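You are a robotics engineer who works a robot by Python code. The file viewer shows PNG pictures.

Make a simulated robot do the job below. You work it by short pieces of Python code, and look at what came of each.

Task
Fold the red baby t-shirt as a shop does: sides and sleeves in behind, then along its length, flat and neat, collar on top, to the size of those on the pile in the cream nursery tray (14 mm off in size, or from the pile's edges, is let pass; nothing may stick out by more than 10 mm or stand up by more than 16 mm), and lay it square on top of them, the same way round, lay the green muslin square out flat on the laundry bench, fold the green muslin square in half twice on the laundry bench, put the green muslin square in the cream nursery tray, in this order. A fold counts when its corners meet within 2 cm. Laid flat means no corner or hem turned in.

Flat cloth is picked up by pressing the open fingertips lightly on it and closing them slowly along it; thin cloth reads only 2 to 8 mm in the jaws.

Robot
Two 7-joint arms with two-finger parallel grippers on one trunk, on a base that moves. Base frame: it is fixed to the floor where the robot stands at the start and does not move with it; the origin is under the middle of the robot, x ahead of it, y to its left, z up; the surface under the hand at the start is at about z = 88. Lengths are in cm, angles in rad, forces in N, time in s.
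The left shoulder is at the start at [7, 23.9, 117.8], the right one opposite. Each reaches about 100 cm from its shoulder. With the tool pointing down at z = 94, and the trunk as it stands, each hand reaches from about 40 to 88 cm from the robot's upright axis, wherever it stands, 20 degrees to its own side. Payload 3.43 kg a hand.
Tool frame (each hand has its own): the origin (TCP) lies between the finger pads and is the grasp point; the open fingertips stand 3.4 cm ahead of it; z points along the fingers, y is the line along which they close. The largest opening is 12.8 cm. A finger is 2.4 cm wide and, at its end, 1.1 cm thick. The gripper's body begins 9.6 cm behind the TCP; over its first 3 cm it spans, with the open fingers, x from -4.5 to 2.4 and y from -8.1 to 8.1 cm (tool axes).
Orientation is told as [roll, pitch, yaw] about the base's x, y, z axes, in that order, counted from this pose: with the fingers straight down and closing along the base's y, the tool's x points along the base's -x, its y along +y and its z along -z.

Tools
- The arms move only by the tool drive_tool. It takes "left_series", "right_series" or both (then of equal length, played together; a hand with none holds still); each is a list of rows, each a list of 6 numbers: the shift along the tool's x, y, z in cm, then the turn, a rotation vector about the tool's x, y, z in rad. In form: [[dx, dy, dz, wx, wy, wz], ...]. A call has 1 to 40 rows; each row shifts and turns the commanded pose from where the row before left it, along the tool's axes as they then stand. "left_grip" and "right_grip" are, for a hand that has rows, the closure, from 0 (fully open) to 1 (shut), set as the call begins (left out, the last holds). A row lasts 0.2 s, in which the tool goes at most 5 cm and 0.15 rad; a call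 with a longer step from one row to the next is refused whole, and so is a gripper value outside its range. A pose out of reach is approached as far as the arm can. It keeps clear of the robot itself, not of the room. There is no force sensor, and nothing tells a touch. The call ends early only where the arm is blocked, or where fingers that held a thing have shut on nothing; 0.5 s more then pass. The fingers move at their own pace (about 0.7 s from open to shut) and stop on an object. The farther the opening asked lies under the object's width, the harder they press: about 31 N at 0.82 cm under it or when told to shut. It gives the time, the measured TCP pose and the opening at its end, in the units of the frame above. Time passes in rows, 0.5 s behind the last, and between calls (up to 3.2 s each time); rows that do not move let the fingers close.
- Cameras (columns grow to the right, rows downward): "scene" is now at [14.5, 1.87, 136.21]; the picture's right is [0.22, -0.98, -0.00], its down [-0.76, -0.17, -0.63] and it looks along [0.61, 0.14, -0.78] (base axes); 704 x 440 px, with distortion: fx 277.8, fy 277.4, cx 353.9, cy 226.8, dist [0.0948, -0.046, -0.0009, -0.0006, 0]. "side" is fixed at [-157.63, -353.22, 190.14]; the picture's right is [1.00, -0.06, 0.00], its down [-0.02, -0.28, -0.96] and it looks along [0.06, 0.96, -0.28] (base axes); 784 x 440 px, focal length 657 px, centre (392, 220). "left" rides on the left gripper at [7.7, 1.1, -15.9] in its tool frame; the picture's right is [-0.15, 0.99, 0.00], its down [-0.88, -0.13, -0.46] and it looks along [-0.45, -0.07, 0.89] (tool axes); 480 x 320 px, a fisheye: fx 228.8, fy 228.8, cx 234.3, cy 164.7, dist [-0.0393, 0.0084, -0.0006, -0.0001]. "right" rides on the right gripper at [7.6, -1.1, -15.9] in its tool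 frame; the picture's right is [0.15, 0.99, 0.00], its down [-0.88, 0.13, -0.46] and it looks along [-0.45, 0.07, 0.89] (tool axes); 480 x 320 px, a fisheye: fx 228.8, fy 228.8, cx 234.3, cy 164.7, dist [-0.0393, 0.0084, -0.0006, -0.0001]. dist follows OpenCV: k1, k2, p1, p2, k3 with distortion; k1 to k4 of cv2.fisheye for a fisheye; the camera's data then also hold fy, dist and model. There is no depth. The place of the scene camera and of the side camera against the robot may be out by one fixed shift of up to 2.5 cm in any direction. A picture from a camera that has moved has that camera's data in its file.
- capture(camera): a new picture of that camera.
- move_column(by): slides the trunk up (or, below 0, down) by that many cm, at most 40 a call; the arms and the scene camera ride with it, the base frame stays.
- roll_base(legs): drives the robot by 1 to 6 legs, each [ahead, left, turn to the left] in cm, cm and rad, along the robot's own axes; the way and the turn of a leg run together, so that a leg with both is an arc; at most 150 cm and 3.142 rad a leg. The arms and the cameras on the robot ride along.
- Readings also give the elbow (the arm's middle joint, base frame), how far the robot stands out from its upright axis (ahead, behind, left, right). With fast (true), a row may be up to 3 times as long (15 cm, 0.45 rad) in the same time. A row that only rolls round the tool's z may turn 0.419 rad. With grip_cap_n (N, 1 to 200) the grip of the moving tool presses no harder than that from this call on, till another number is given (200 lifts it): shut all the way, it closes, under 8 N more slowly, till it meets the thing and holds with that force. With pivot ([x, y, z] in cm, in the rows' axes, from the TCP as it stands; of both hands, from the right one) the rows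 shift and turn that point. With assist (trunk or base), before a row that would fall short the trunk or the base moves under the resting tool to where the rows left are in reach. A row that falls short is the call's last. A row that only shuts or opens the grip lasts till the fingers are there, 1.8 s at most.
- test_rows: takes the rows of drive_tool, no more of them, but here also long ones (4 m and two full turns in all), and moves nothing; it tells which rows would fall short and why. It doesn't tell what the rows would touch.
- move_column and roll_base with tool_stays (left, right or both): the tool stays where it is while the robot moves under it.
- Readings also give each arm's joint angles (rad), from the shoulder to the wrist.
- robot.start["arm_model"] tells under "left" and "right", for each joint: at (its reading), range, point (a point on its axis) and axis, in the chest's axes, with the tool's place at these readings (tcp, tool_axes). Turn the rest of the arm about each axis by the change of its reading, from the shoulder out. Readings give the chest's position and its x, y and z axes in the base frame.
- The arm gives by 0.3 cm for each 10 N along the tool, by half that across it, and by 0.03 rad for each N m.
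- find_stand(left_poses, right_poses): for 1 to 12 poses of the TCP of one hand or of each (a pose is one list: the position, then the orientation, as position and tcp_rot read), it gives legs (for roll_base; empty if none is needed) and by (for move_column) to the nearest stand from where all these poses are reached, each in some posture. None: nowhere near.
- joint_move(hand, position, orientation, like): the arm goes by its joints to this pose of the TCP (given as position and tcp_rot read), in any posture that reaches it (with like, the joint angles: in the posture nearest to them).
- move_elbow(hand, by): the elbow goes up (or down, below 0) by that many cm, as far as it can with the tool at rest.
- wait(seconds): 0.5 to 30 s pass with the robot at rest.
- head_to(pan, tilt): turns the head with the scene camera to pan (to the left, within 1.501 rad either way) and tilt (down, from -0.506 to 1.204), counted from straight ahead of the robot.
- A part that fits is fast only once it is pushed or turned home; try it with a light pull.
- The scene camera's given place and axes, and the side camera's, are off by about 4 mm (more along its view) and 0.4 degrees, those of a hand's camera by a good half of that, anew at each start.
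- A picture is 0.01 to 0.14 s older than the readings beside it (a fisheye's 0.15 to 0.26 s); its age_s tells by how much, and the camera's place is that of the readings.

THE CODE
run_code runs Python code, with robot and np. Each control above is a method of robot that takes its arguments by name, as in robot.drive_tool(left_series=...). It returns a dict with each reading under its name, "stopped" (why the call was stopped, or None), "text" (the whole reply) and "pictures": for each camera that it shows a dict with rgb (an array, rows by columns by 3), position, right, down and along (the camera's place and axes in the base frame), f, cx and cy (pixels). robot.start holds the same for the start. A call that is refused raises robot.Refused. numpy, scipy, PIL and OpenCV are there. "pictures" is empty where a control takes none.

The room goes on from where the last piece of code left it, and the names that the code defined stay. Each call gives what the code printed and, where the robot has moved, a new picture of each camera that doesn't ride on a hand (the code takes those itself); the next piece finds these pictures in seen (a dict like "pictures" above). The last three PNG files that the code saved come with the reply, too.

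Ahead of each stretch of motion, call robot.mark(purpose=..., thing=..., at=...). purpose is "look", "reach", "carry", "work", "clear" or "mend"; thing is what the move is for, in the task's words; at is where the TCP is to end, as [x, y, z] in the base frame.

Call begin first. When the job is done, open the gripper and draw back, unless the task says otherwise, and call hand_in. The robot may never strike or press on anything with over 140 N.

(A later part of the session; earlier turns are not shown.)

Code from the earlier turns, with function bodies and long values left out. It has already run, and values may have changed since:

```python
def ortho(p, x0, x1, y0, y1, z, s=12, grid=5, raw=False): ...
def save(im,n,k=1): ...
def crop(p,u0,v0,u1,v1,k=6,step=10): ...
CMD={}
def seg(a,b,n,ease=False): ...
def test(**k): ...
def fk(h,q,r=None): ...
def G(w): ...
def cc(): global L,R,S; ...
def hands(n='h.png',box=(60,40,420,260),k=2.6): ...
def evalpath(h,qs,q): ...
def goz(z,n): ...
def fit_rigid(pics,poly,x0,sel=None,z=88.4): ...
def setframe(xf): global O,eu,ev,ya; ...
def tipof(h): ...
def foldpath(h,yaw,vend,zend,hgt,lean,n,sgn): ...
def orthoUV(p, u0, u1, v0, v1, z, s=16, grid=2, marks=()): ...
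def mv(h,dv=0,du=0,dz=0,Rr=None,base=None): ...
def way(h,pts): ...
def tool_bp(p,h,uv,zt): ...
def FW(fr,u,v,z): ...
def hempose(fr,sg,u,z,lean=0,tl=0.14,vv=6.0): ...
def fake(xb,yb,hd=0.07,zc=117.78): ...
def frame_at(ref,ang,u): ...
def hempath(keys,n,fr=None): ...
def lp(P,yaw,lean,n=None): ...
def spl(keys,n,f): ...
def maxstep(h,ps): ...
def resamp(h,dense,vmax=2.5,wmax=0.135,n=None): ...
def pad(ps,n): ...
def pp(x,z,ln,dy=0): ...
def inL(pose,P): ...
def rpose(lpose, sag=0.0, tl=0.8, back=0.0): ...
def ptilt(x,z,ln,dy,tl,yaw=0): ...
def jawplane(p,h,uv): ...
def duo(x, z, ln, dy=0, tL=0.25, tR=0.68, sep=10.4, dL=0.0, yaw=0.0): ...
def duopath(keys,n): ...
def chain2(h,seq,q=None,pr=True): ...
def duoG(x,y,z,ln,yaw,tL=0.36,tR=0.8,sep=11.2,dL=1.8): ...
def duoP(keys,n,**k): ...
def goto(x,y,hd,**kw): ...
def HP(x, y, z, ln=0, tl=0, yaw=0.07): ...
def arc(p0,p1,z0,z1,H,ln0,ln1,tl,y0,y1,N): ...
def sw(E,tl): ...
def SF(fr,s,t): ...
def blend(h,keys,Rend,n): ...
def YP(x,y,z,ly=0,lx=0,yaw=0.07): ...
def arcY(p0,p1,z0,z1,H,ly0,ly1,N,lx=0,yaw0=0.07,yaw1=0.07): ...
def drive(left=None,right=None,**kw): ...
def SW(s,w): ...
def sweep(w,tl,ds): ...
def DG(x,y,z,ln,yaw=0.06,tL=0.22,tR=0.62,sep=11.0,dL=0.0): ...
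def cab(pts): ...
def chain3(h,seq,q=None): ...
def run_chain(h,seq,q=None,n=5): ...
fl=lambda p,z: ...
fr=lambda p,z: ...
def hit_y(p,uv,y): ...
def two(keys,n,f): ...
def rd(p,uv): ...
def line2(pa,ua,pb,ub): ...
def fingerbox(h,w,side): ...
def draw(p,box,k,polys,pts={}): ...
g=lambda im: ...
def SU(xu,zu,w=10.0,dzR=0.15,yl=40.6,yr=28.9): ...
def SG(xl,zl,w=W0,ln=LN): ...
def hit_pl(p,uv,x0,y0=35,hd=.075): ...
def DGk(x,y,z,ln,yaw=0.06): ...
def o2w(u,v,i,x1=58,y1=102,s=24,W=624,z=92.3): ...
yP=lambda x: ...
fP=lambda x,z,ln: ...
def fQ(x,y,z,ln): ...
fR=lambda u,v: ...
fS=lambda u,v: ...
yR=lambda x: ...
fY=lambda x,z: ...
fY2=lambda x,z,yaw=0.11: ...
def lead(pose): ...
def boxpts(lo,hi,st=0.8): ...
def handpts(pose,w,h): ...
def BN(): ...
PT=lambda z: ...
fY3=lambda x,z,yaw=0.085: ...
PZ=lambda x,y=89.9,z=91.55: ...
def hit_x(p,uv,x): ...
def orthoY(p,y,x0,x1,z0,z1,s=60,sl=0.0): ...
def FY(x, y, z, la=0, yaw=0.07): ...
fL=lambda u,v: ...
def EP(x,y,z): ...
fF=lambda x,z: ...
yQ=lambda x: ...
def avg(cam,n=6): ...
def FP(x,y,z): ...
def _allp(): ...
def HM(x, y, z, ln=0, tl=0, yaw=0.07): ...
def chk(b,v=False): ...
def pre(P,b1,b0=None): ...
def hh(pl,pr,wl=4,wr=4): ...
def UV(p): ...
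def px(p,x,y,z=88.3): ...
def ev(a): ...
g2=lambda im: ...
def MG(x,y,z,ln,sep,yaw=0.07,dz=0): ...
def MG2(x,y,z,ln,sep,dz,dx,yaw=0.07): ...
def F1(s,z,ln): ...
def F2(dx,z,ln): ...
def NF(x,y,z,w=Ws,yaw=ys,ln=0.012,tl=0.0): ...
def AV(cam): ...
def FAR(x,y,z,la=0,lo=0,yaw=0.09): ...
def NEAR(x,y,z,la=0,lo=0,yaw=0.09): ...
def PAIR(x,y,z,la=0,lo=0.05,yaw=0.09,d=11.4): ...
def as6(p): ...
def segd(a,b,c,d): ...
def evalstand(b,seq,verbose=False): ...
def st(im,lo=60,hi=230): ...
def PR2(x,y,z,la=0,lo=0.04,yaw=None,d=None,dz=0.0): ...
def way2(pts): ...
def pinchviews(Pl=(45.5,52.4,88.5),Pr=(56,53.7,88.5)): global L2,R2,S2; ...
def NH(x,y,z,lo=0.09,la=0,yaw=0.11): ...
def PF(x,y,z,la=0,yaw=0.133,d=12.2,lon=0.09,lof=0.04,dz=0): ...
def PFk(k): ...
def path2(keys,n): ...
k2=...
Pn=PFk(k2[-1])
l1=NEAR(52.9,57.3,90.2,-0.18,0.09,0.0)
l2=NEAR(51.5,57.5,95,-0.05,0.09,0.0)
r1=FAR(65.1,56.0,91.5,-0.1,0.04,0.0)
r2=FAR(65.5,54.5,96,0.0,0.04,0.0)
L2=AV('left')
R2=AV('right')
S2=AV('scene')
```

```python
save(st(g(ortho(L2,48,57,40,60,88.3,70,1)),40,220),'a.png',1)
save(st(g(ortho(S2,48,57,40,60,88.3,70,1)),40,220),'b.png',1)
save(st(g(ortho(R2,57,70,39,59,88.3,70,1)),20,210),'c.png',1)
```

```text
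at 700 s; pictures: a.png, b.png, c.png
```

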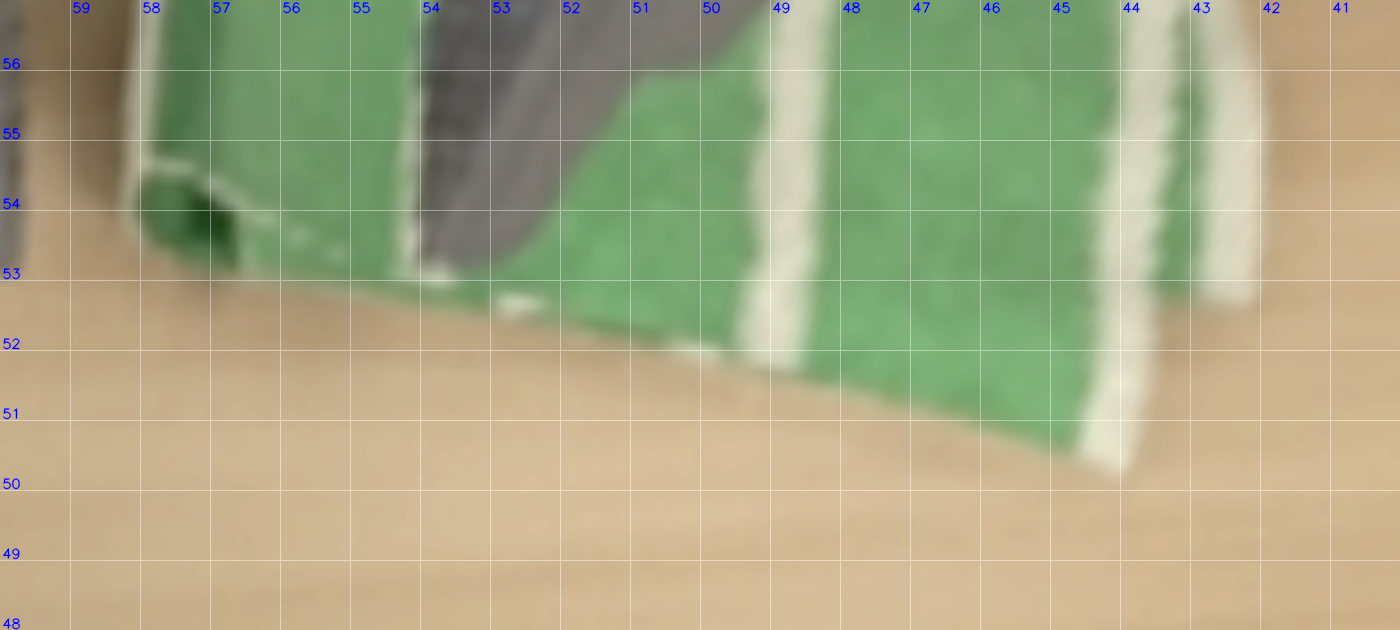

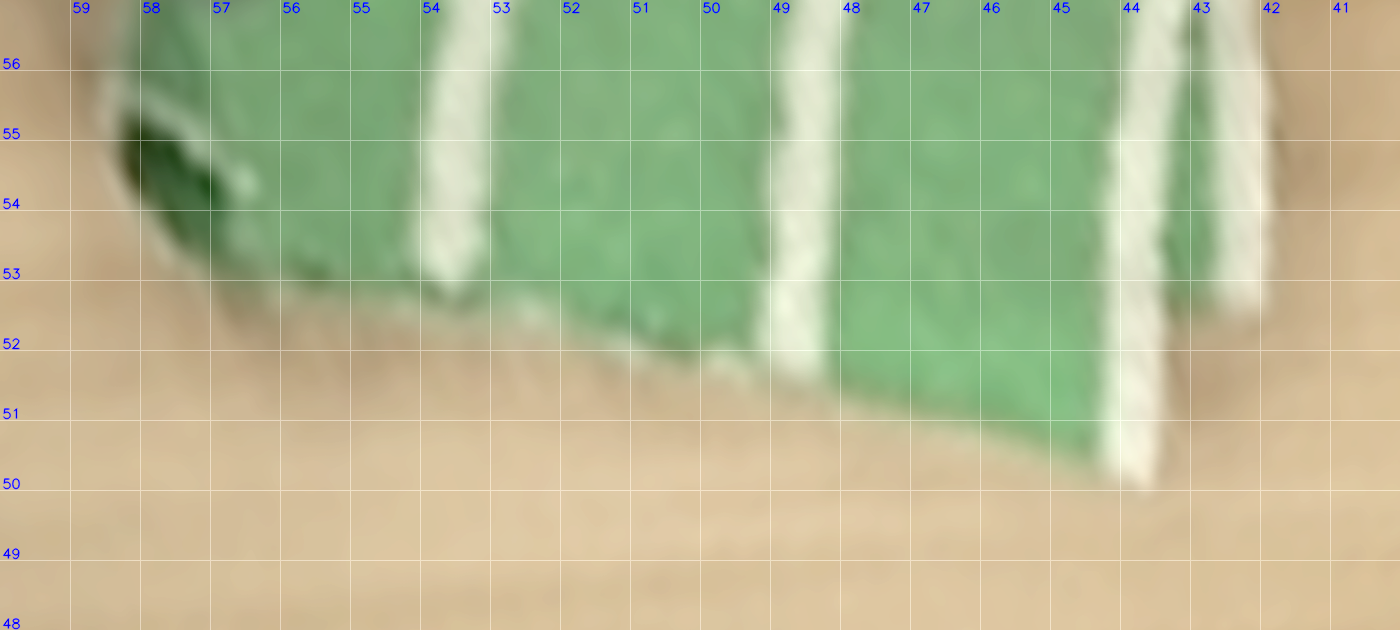

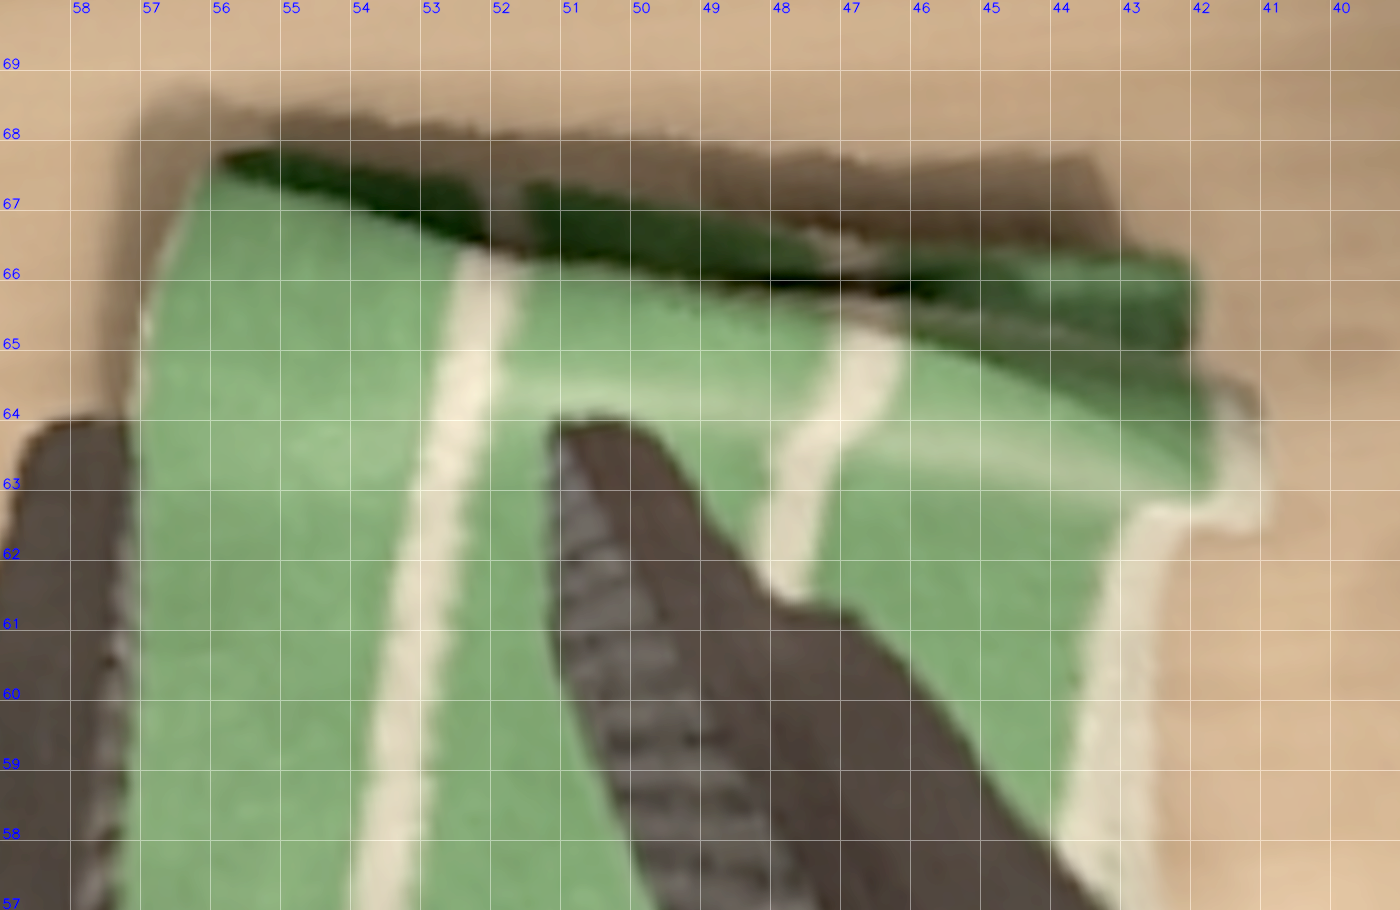

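```python
pN=NF(53.7,42.75,91.0,w=7.0,yaw=0.27,ln=0.022)
tp=pN[0]+3.4*pN[1][:,2]; print(tp)
Rw=blend('right',[[65,49,96,0.25],[61.5,44.3,94.5,0.75],[tp[0],tp[1],tp[2],1]],pN[1],13)
lp=NEAR(49.5,60,95,-0.05,0.09,0.0)
Lw=seg(CMD['left'],lp,5)+[lp]*8
print(hh(Lw,Rw,4,7))
test(left=Lw,right=Rw)
```

```text
[57.923 42.674 91.089]
[7.  7.4 7.8 8.1 8.4 8.2 7.8 7.6 7.3 7.  6.8 6.6 6.5]
every row is in reach
at 700 s; pictures: scene, side
```

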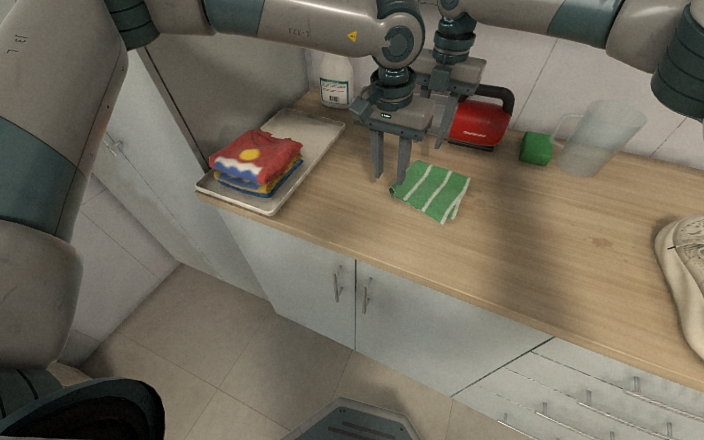

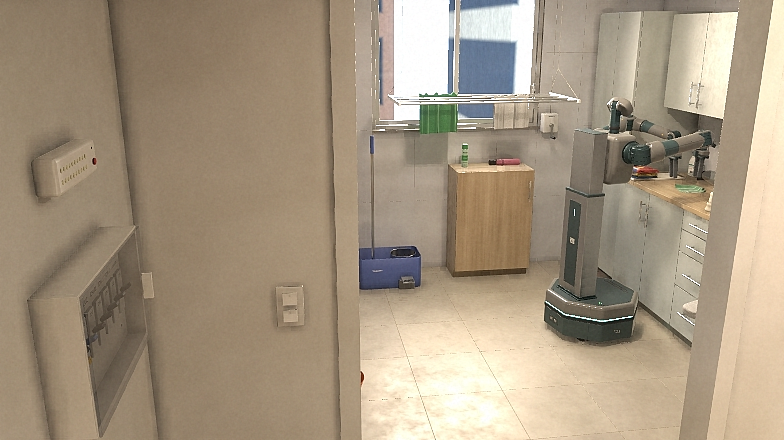

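```python
c=hh([CMD['left']]*13,Rw,4,7); print(c)
robot.mark(purpose='mend',thing='green muslin square',at=[57.9,42.7,94.4])
if c.min()>3.0: drive(right=Rw,rw=7.0,grip_cap_n=200)
else: drive(left=Lw,right=Rw,rw=7.0,grip_cap_n=200)
L2=AV('left'); R2=AV('right'); S2=AV('scene')
save(st(g(ortho(R2,47,70,37,52,88.3,45,1)),20,210),'a.png',1)
save(st(g(ortho(L2,47,70,37,52,88.3,45,1)),40,220),'b.png',1)
save(g(R2['rgb']),'c.png',2)
```

```text
[6.6 6.5 6.3 6.  5.6 5.1 4.7 4.4 4.1 3.9 3.7 3.7 3.7]
t 704.3 stop=None
 left tip [51.46 57.6  94.97] err [-0.05  0.08 -0.03] rerr 0.007 w 3.99 q [ 1.82  0.43 -1.81  1.79 -1.44  1.31 -2.09] elb [28.8, 85.8, 127.3]
 right tip [57.92 42.76 91.02] err [ 0.02  0.08 -0.07] rerr 0.006 w 7.00 q [ 1.9   0.41 -2.05  1.69  1.83 -1.19 -0.4 ] elb [49.5, 11.4, 129.5]
at 704 s; pictures: scene, side, a.png, b.png, c.png
```

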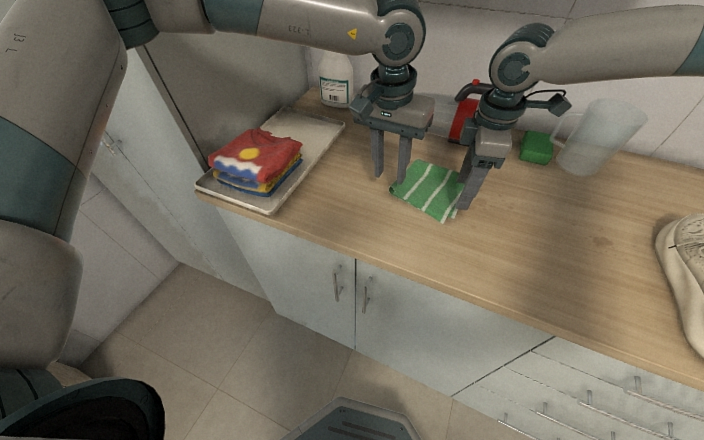

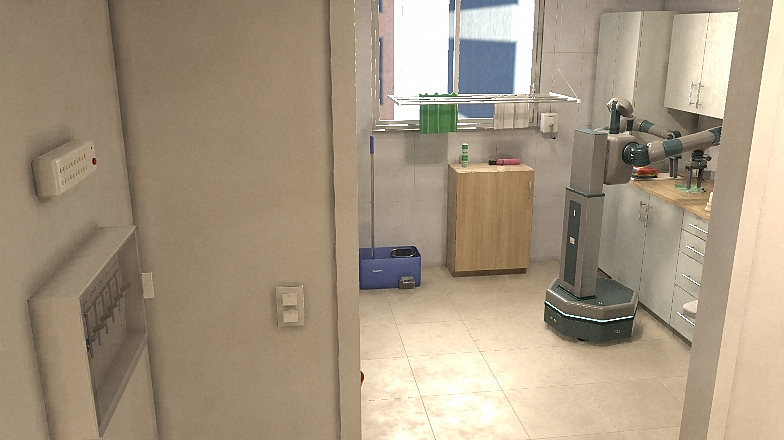

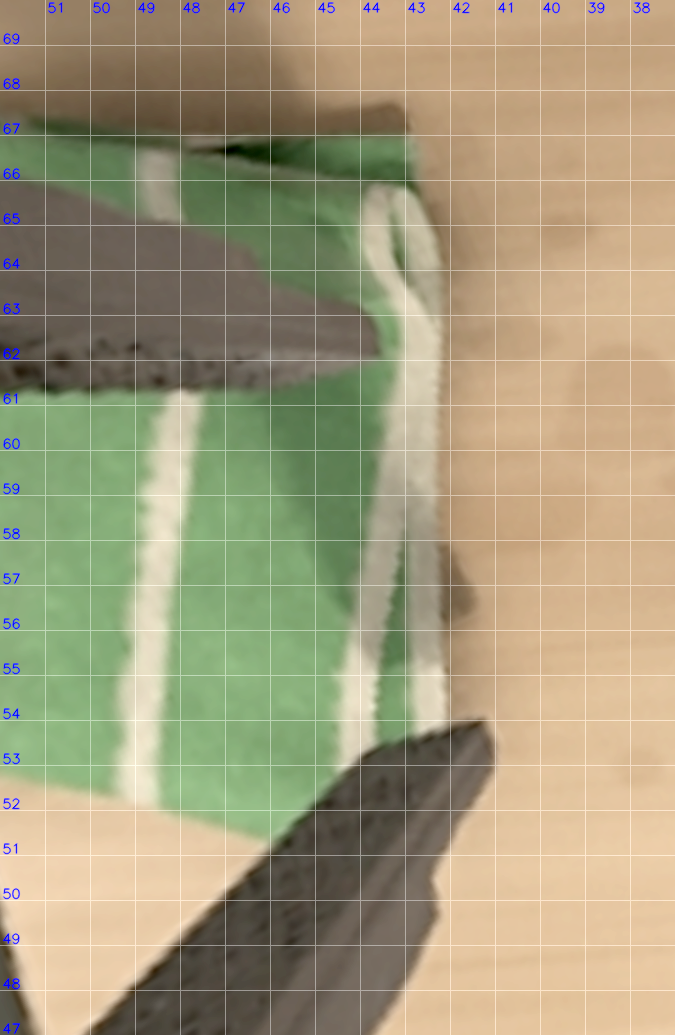

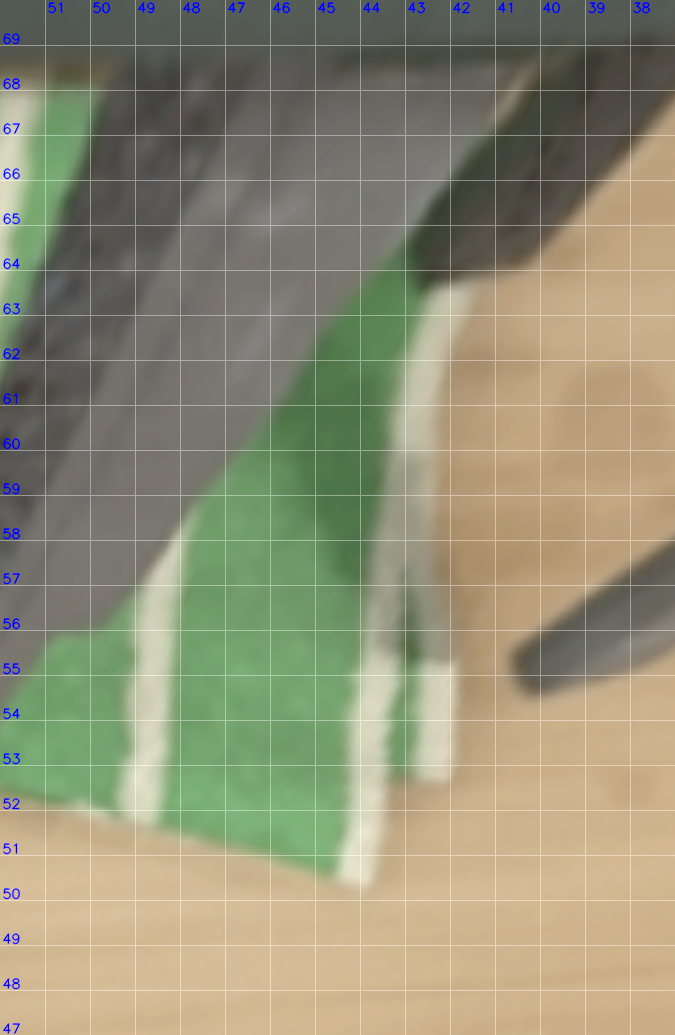

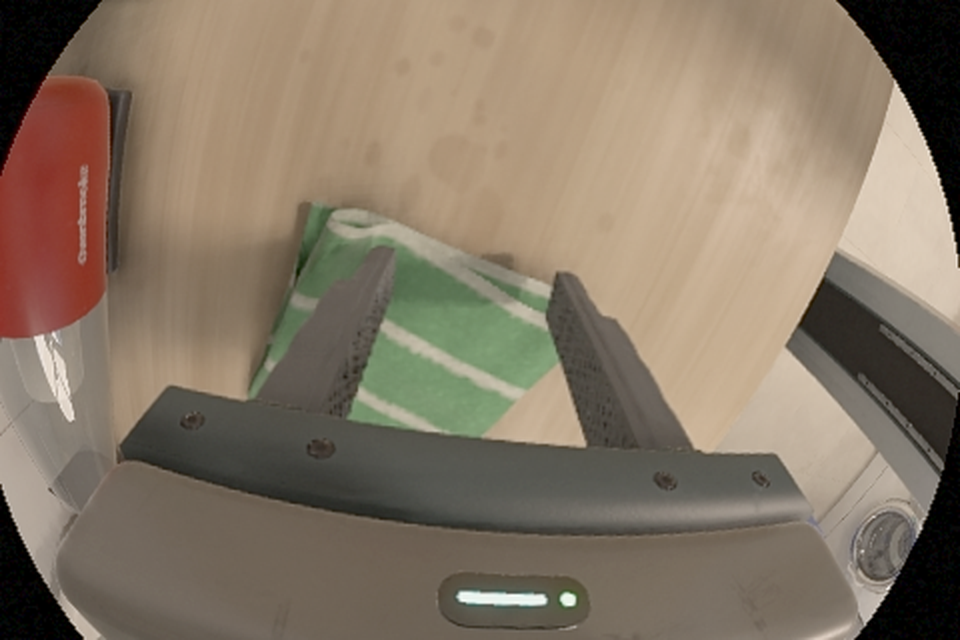

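```python
def NP(w,yaw,z=87.93): return NF(53.7,42.8,z,w=w,yaw=yaw,ln=0.027)
robot.mark(purpose='mend',thing='green muslin square',at=[58.7,42.7,91.4])
drive(right=way('right',[(NP(7.0,0.27,88.9),3),(NP(7.0,0.27),2)]))
for w,yw in [(7.5,0.25),(8.05,0.23),(8.6,0.21)]:
    drive(right=way('right',[(NP(w,yw),1)]),rw=w,quiet=(w<8.5))
L2=AV('left'); R2=AV('right'); S2=AV('scene')
save(st(g(ortho(R2,47,70,37,52,88.3,45,1)),20,210),'a.png',1)
save(st(g(ortho(L2,48,57,40,60,88.3,70,1)),40,220),'b.png',1)
save(st(g(ortho(S2,47,70,37,60,88.3,45,1)),40,220),'c.png',1)
```

```text
t 705.6 stop=None
 left tip [51.44 57.6  94.99] err [-0.07  0.08 -0.01] rerr 0.007 w 3.99 q [ 1.82  0.43 -1.81  1.79 -1.44  1.31 -2.09] elb [28.8, 85.8, 127.3]
 right tip [57.89 42.86 88.27] err [-0.01  0.12  0.23] rerr 0.006 w 7.00 q [ 1.86  0.4  -2.06  1.69  1.78 -1.16 -0.38] elb [50.0, 11.59, 127.9]
t 708.1 stop=None
 left tip [51.42 57.6  94.99] err [-0.09  0.08 -0.01] rerr 0.007 w 3.99 q [ 1.82  0.43 -1.81  1.79 -1.44  1.31 -2.09] elb [28.8, 85.8, 127.2]
 right tip [58.58 42.88 88.26] err [-0.08  0.25  0.2 ] rerr 0.011 w 8.60 q [ 1.86  0.39 -2.08  1.66  1.8  -1.16 -0.35] elb [50.0, 12.1, 128.0]
at 708 s; pictures: scene, side, a.png, b.png, c.png
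```

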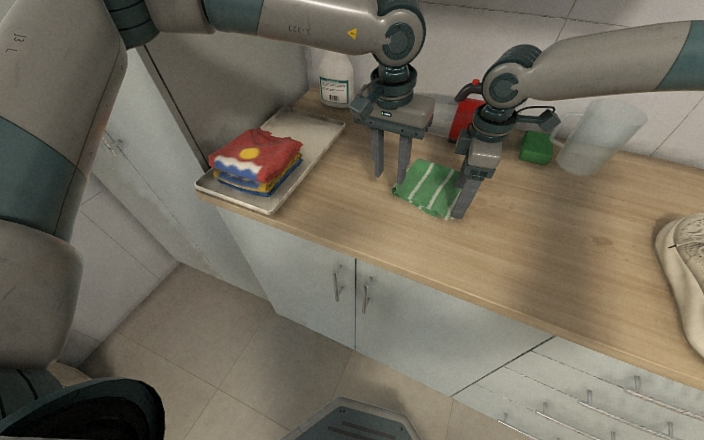

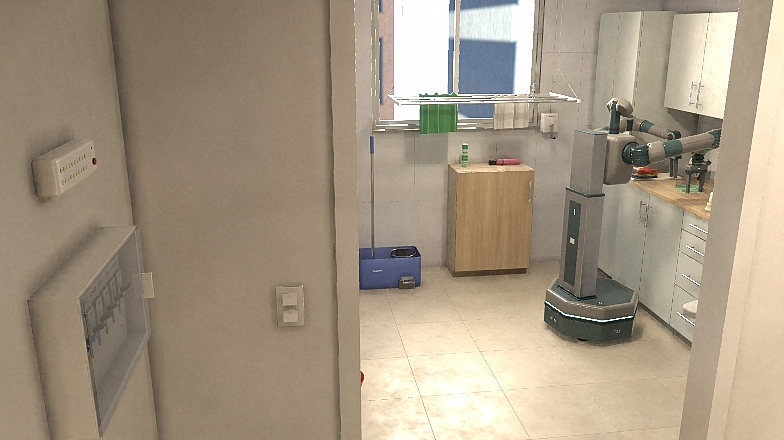

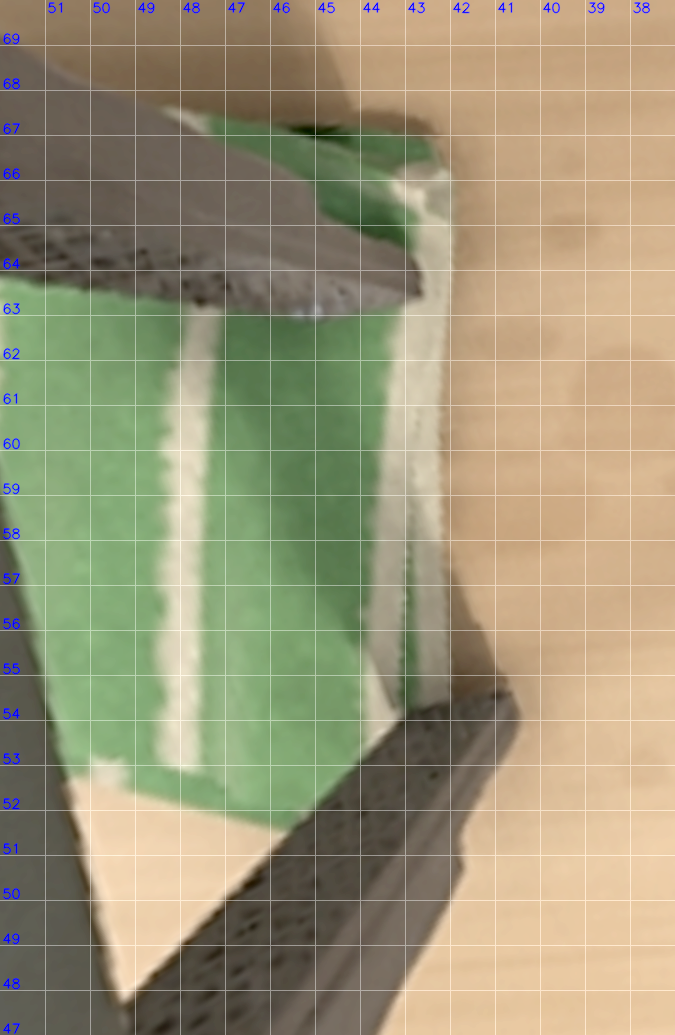

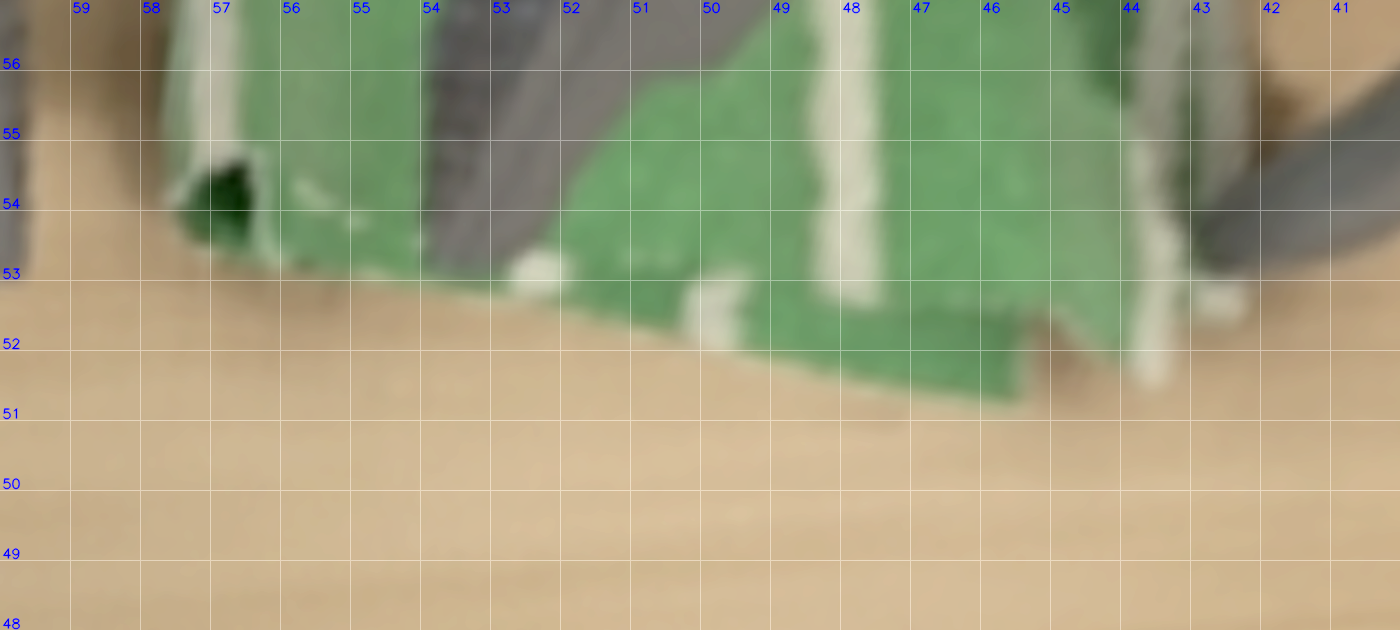

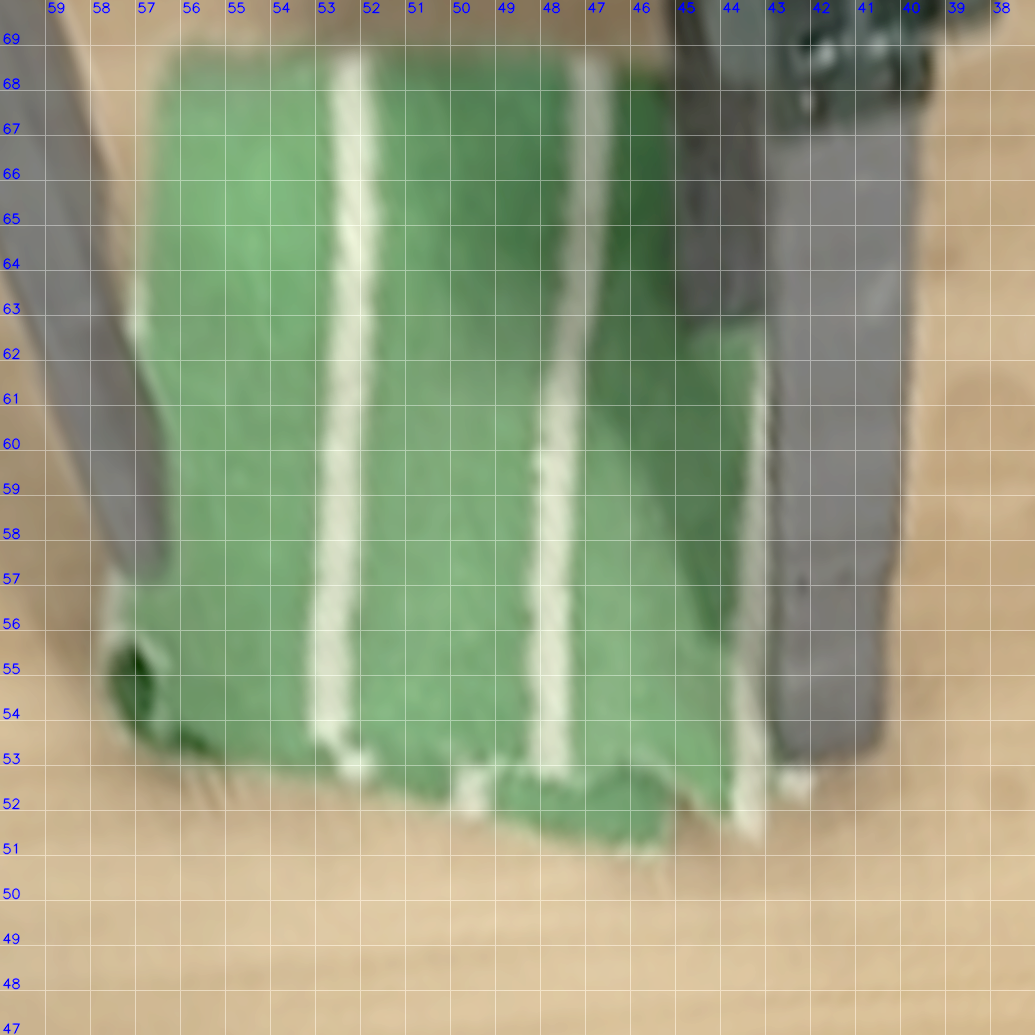

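```python
def AB(A,B,z,la=-0.02,lo=-0.02):
    A=np.array(A,float);B=np.array(B,float);v=B-A;d=np.linalg.norm(v);yaw=np.arctan2(-v[0],v[1]);c=(A+B)/2
    return NEAR(c[0],c[1],z,la,lo,yaw),d-1.1
pl,w=AB((52.3,42.0),(50.72,46.85),91.0); print(pl[0],w)
pr=NF(55.5,30.5,94.5,w=8.6,yaw=0.1,ln=0.0)
Rw=way('right',[(NP(8.6,0.21,89.6),2),(NF(54,40,92.5,w=8.6,yaw=0.18),2),(pr,4)])+[pr]*4
Lw=[CMD['left']]*3+seg(CMD['left'],NEAR(51,48,93.5,0,0.03,0.22),6)+seg(NEAR(51,48,93.5,0,0.03,0.22),pl,3)
c=hh(Lw,Rw,4,8.6); print(c); assert c.min()>2.5
robot.mark(purpose='mend',thing='green muslin square',at=[51.5,44.4,94.4])
drive(left=Lw,right=Rw)
L2=AV('left'); R2=AV('right'); S2=AV('scene')
save(st(g(ortho(R2,47,70,37,60,88.3,45,1)),20,210),'a.png',1)
save(st(g(ortho(L2,48,57,40,60,88.3,70,1)),40,220),'b.png',1)
save(st(g(ortho(S2,47,70,37,60,88.3,45,1)),40,220),'c.png',1)
```

```text
[51.554 44.511 94.399] 4.000872474391024
[3.7 3.6 5.1 4.9 5.8 6.7 7.4 8.1 6.3 5.1 4.  2.9]
t 711.8 stop=None
 left tip [51.49 44.44 90.96] err [-0.02  0.02 -0.04] rerr 0.003 w 3.99 q [ 1.76  0.12 -1.82  1.61 -1.36  1.32 -1.67] elb [35.3, 74.1, 125.4]
 right tip [60.52 29.86 94.4 ] err [ 0.09  0.07 -0.1 ] rerr 0.007 w 8.61 q [ 1.99  0.67 -2.1   1.76  1.86 -1.27 -0.43] elb [46.6, 0.2, 130.9]
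at 712 s; pictures: scene, side, a.png, b.png, c.png
```

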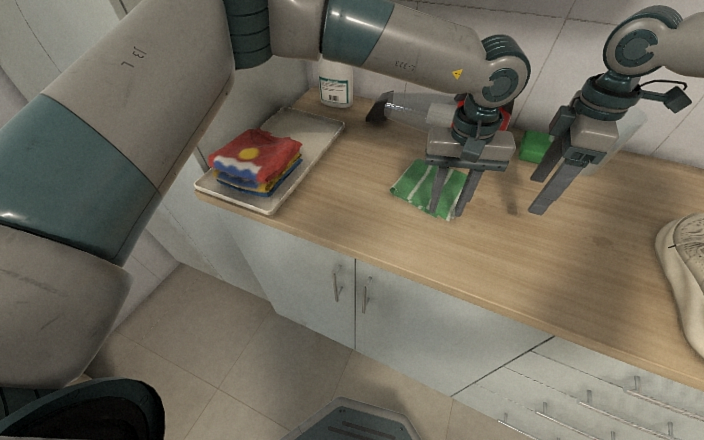

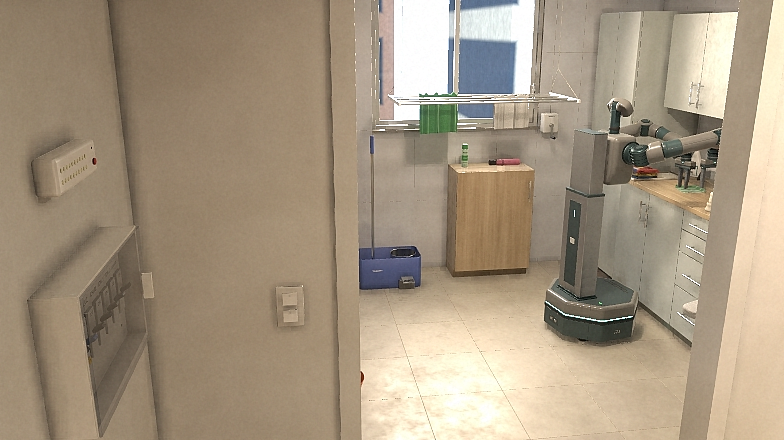

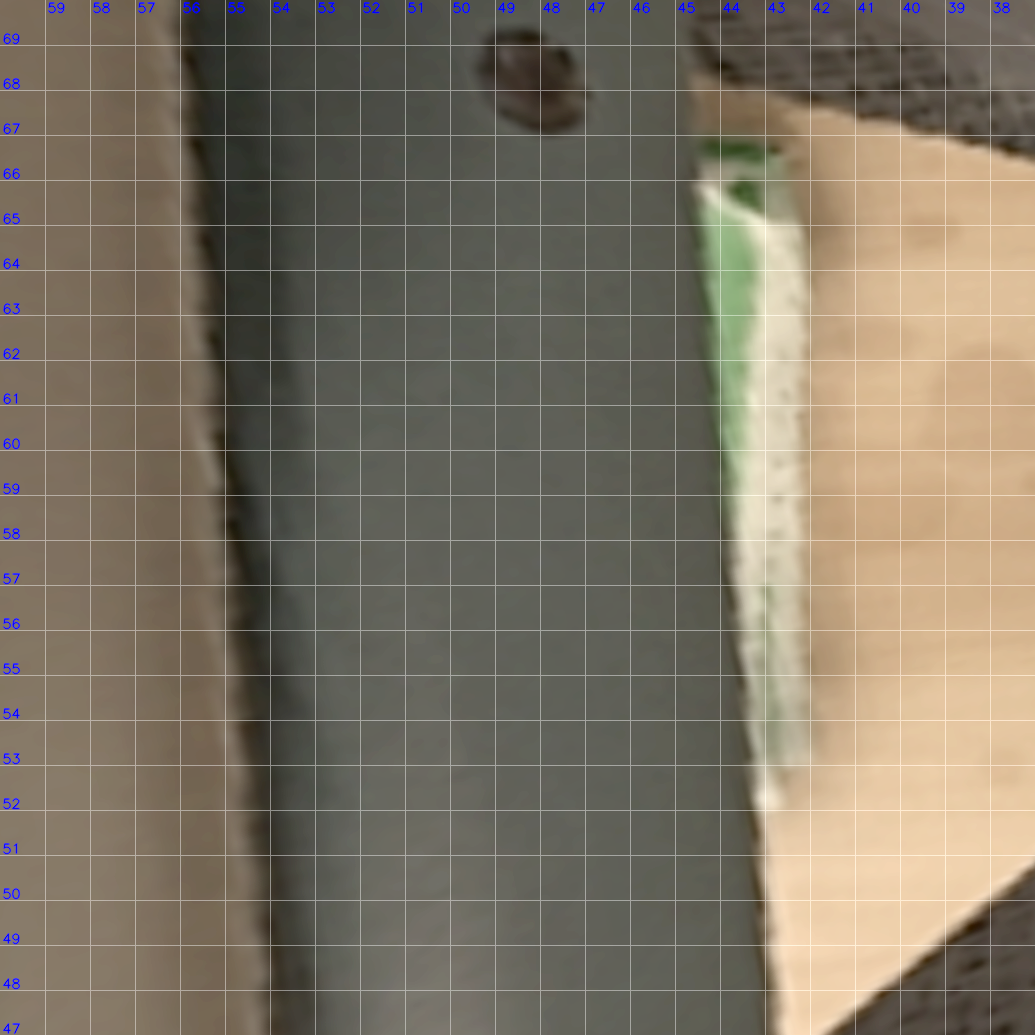

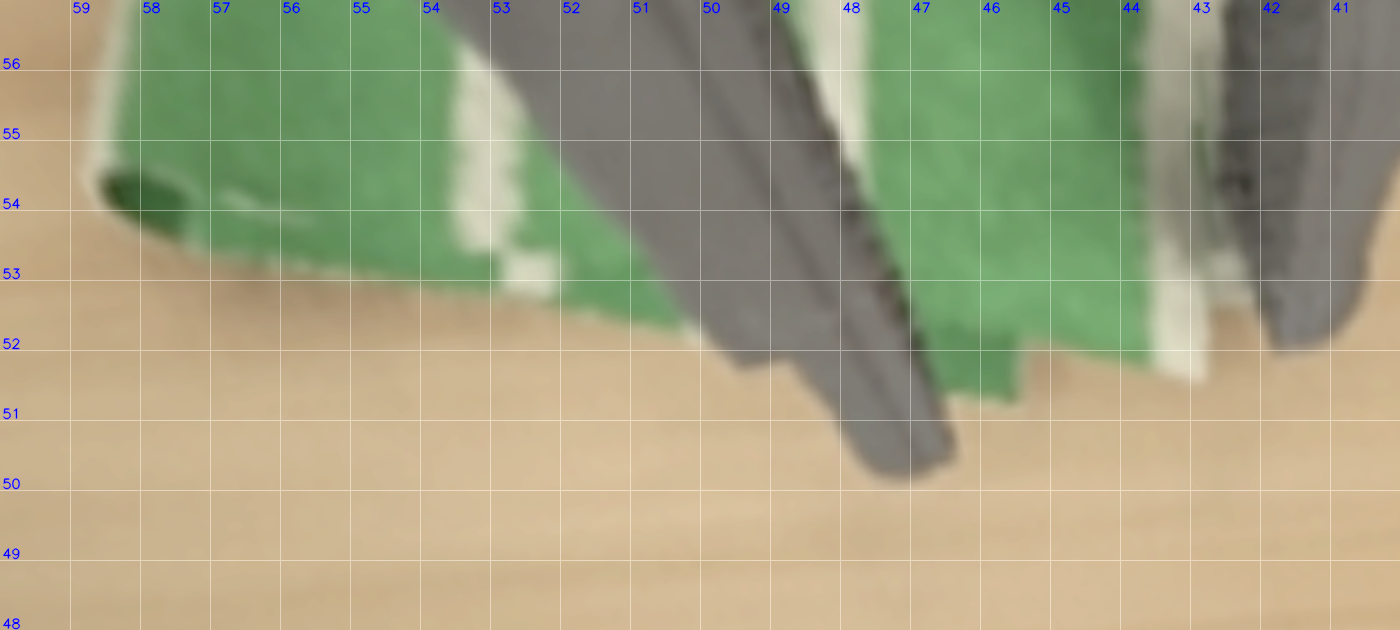

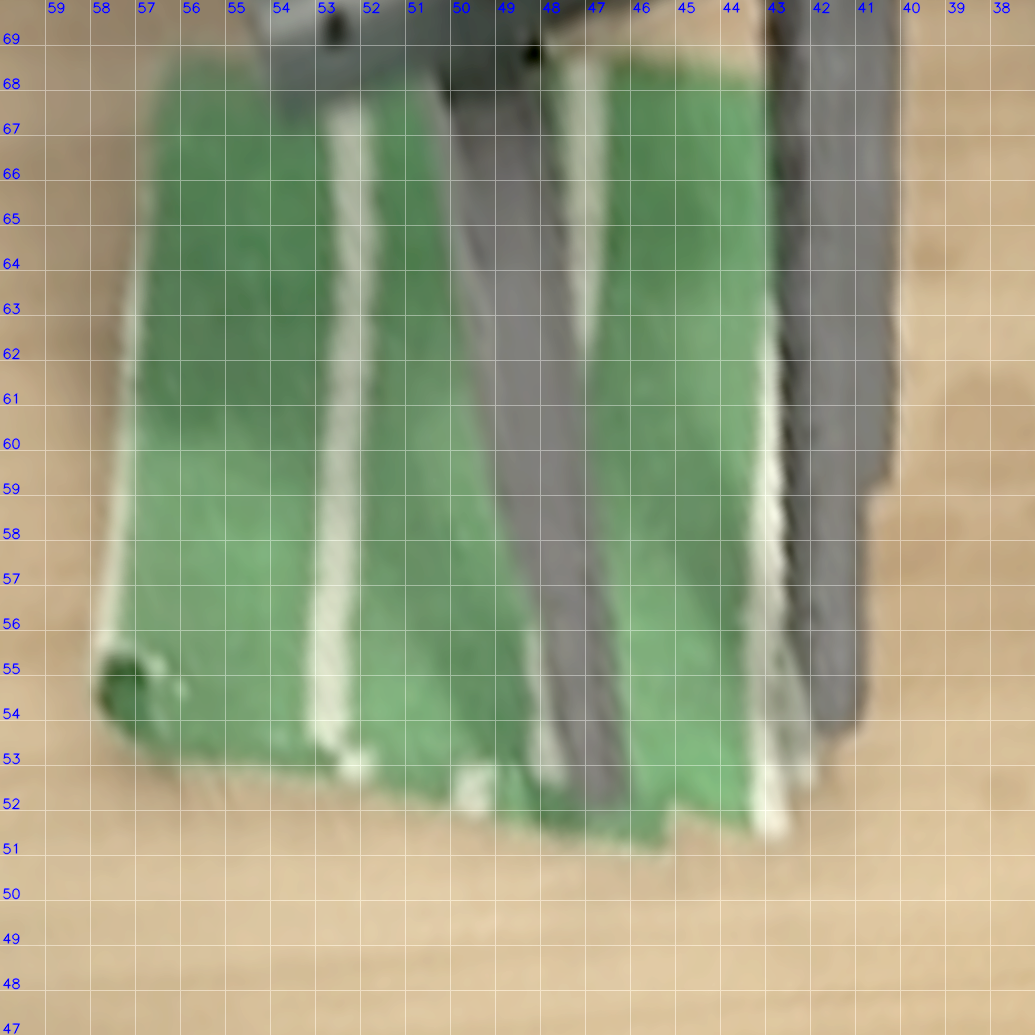

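```python
A0=(52.45,42.1); B0=np.array([50.72,46.9]); B1=np.array([51.15,44.5])
def ABt(t,z=88.0): return AB(A0,B0+(B1-B0)*t,z)
robot.mark(purpose='mend',thing='green muslin square',at=[51.7,43.9,91.4])
p,w=ABt(0); print(w)
drive(left=way('left',[(ABt(0,88.9)[0],3),(p,2)]),lw=w)
for t in (0.25,0.5):
    p,w=ABt(t); drive(left=way('left',[(p,1)]),lw=w,quiet=(t<0.4))
L2=AV('left'); S2=AV('scene')
save(st(g(ortho(L2,48,57,40,60,88.3,70,1)),40,220),'b.png',1)
save(st(g(ortho(S2,47,70,37,60,88.3,45,1)),40,220),'c.png',1)
```

```text
4.002244604093377
t 713.5 stop=None
 left tip [51.6  44.55 88.23] err [0.   0.05 0.23] rerr 0.004 w 3.98 q [ 1.72  0.12 -1.85  1.6  -1.4   1.29 -1.63] elb [35.6, 74.0, 123.7]
 right tip [60.46 29.86 94.42] err [ 0.03  0.06 -0.08] rerr 0.006 w 8.61 q [ 1.99  0.67 -2.1   1.76  1.86 -1.27 -0.43] elb [46.6, 0.2, 130.9]
t 715.0 stop=None
 left tip [51.75 44.04 88.23] err [0.02 0.14 0.23] rerr 0.012 w 2.75 q [ 1.73  0.1  -1.85  1.6  -1.41  1.28 -1.57] elb [35.8, 73.6, 123.8]
 right tip [60.46 29.85 94.43] err [ 0.03  0.05 -0.07] rerr 0.006 w 8.61 q [ 1.99  0.67 -2.1   1.76  1.86 -1.27 -0.43] elb [46.6, 0.2, 130.9]
at 715 s; pictures: scene, side, b.png, c.png
```

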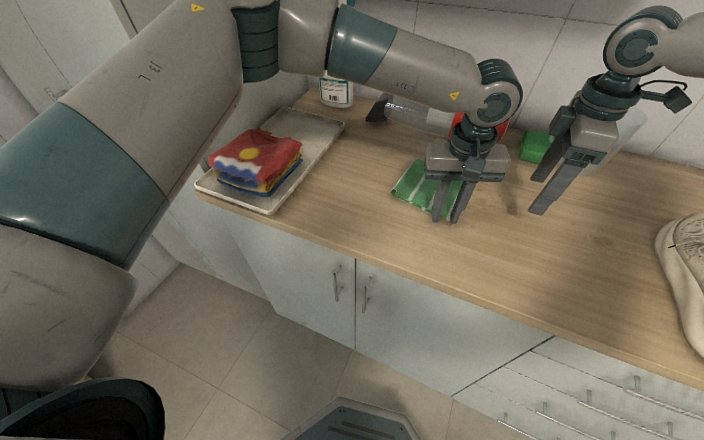

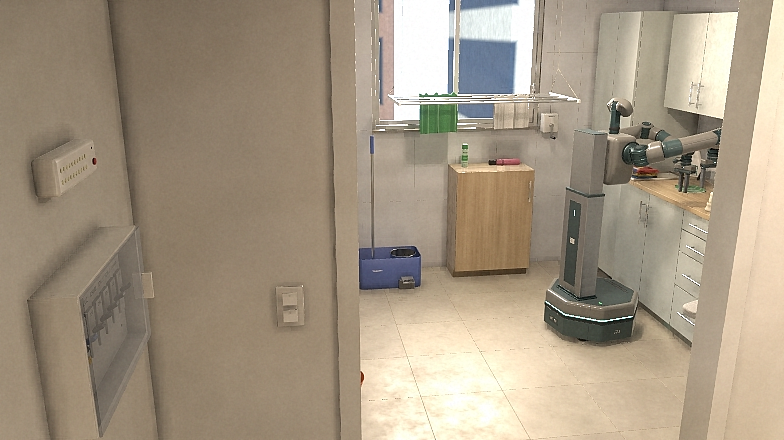

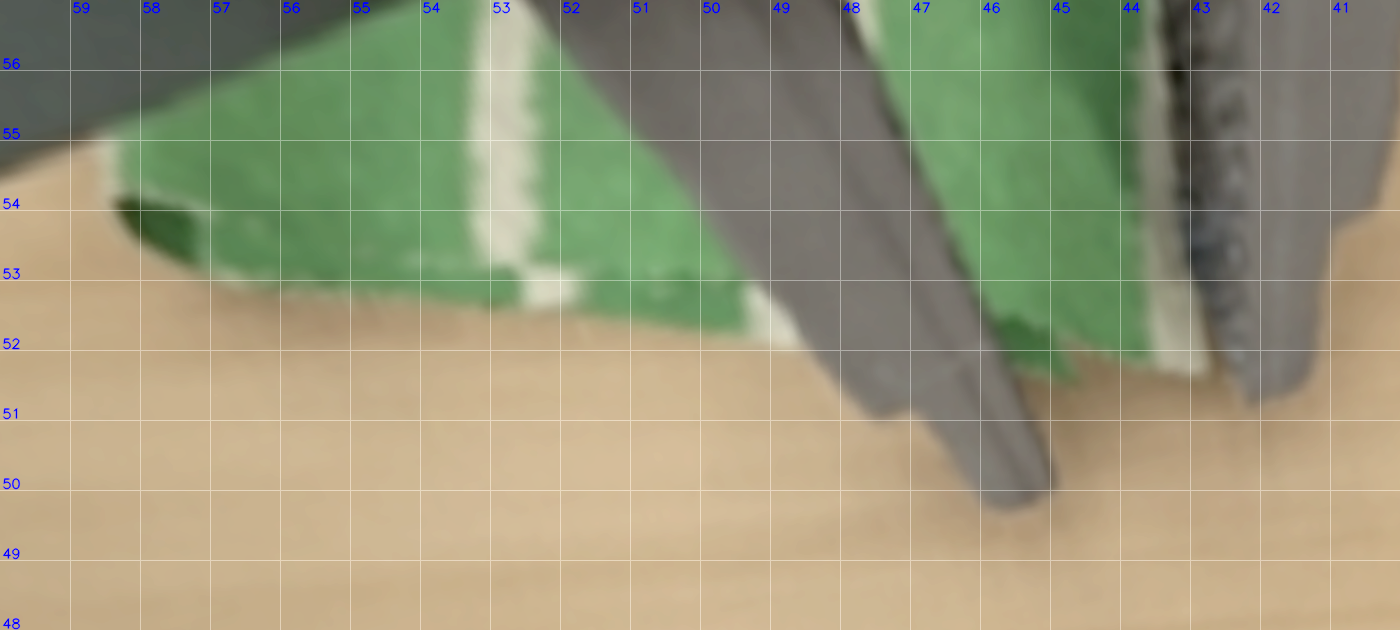

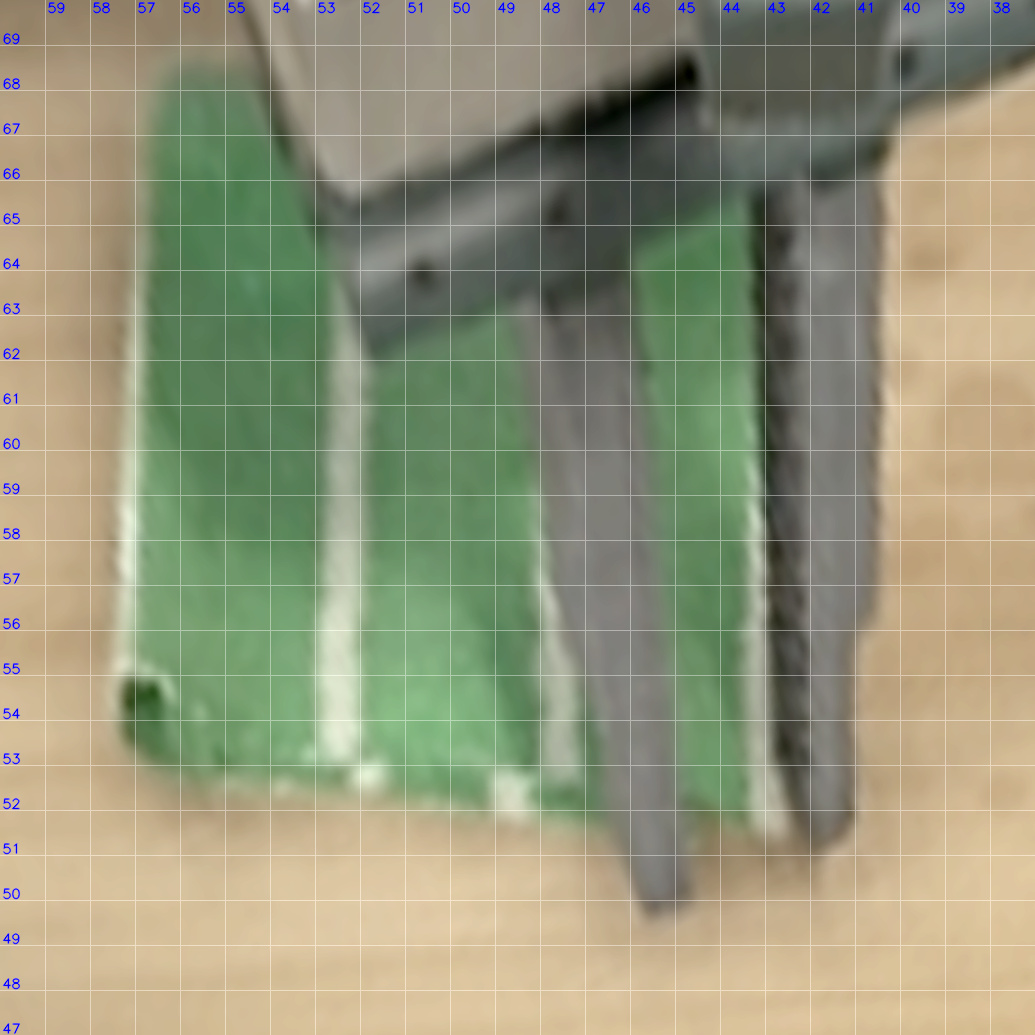

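```python
B1=np.array([51.05,44.5])
for t in (0.8,1.12):
    p,w=ABt(t); drive(left=way('left',[(p,1)]),lw=w,quiet=(t<1))
L2=AV('left'); S2=AV('scene')
save(st(g(ortho(L2,48,57,40,60,88.3,70,1)),40,220),'b.png',1)
save(st(g(ortho(S2,47,70,37,60,88.3,45,1)),40,220),'c.png',1)
```

```text
t 717.2 stop=None
 left tip [51.81 43.26 88.25] err [0.02 0.1  0.25] rerr 0.007 w 1.33 q [ 1.74  0.08 -1.87  1.59 -1.39  1.26 -1.39] elb [35.9, 72.7, 124.4]
 right tip [60.46 29.84 94.43] err [ 0.03  0.04 -0.07] rerr 0.006 w 8.61 q [ 1.99  0.67 -2.1   1.76  1.86 -1.27 -0.43] elb [46.6, 0.2, 130.9]
at 717 s; pictures: scene, side, b.png, c.png
```

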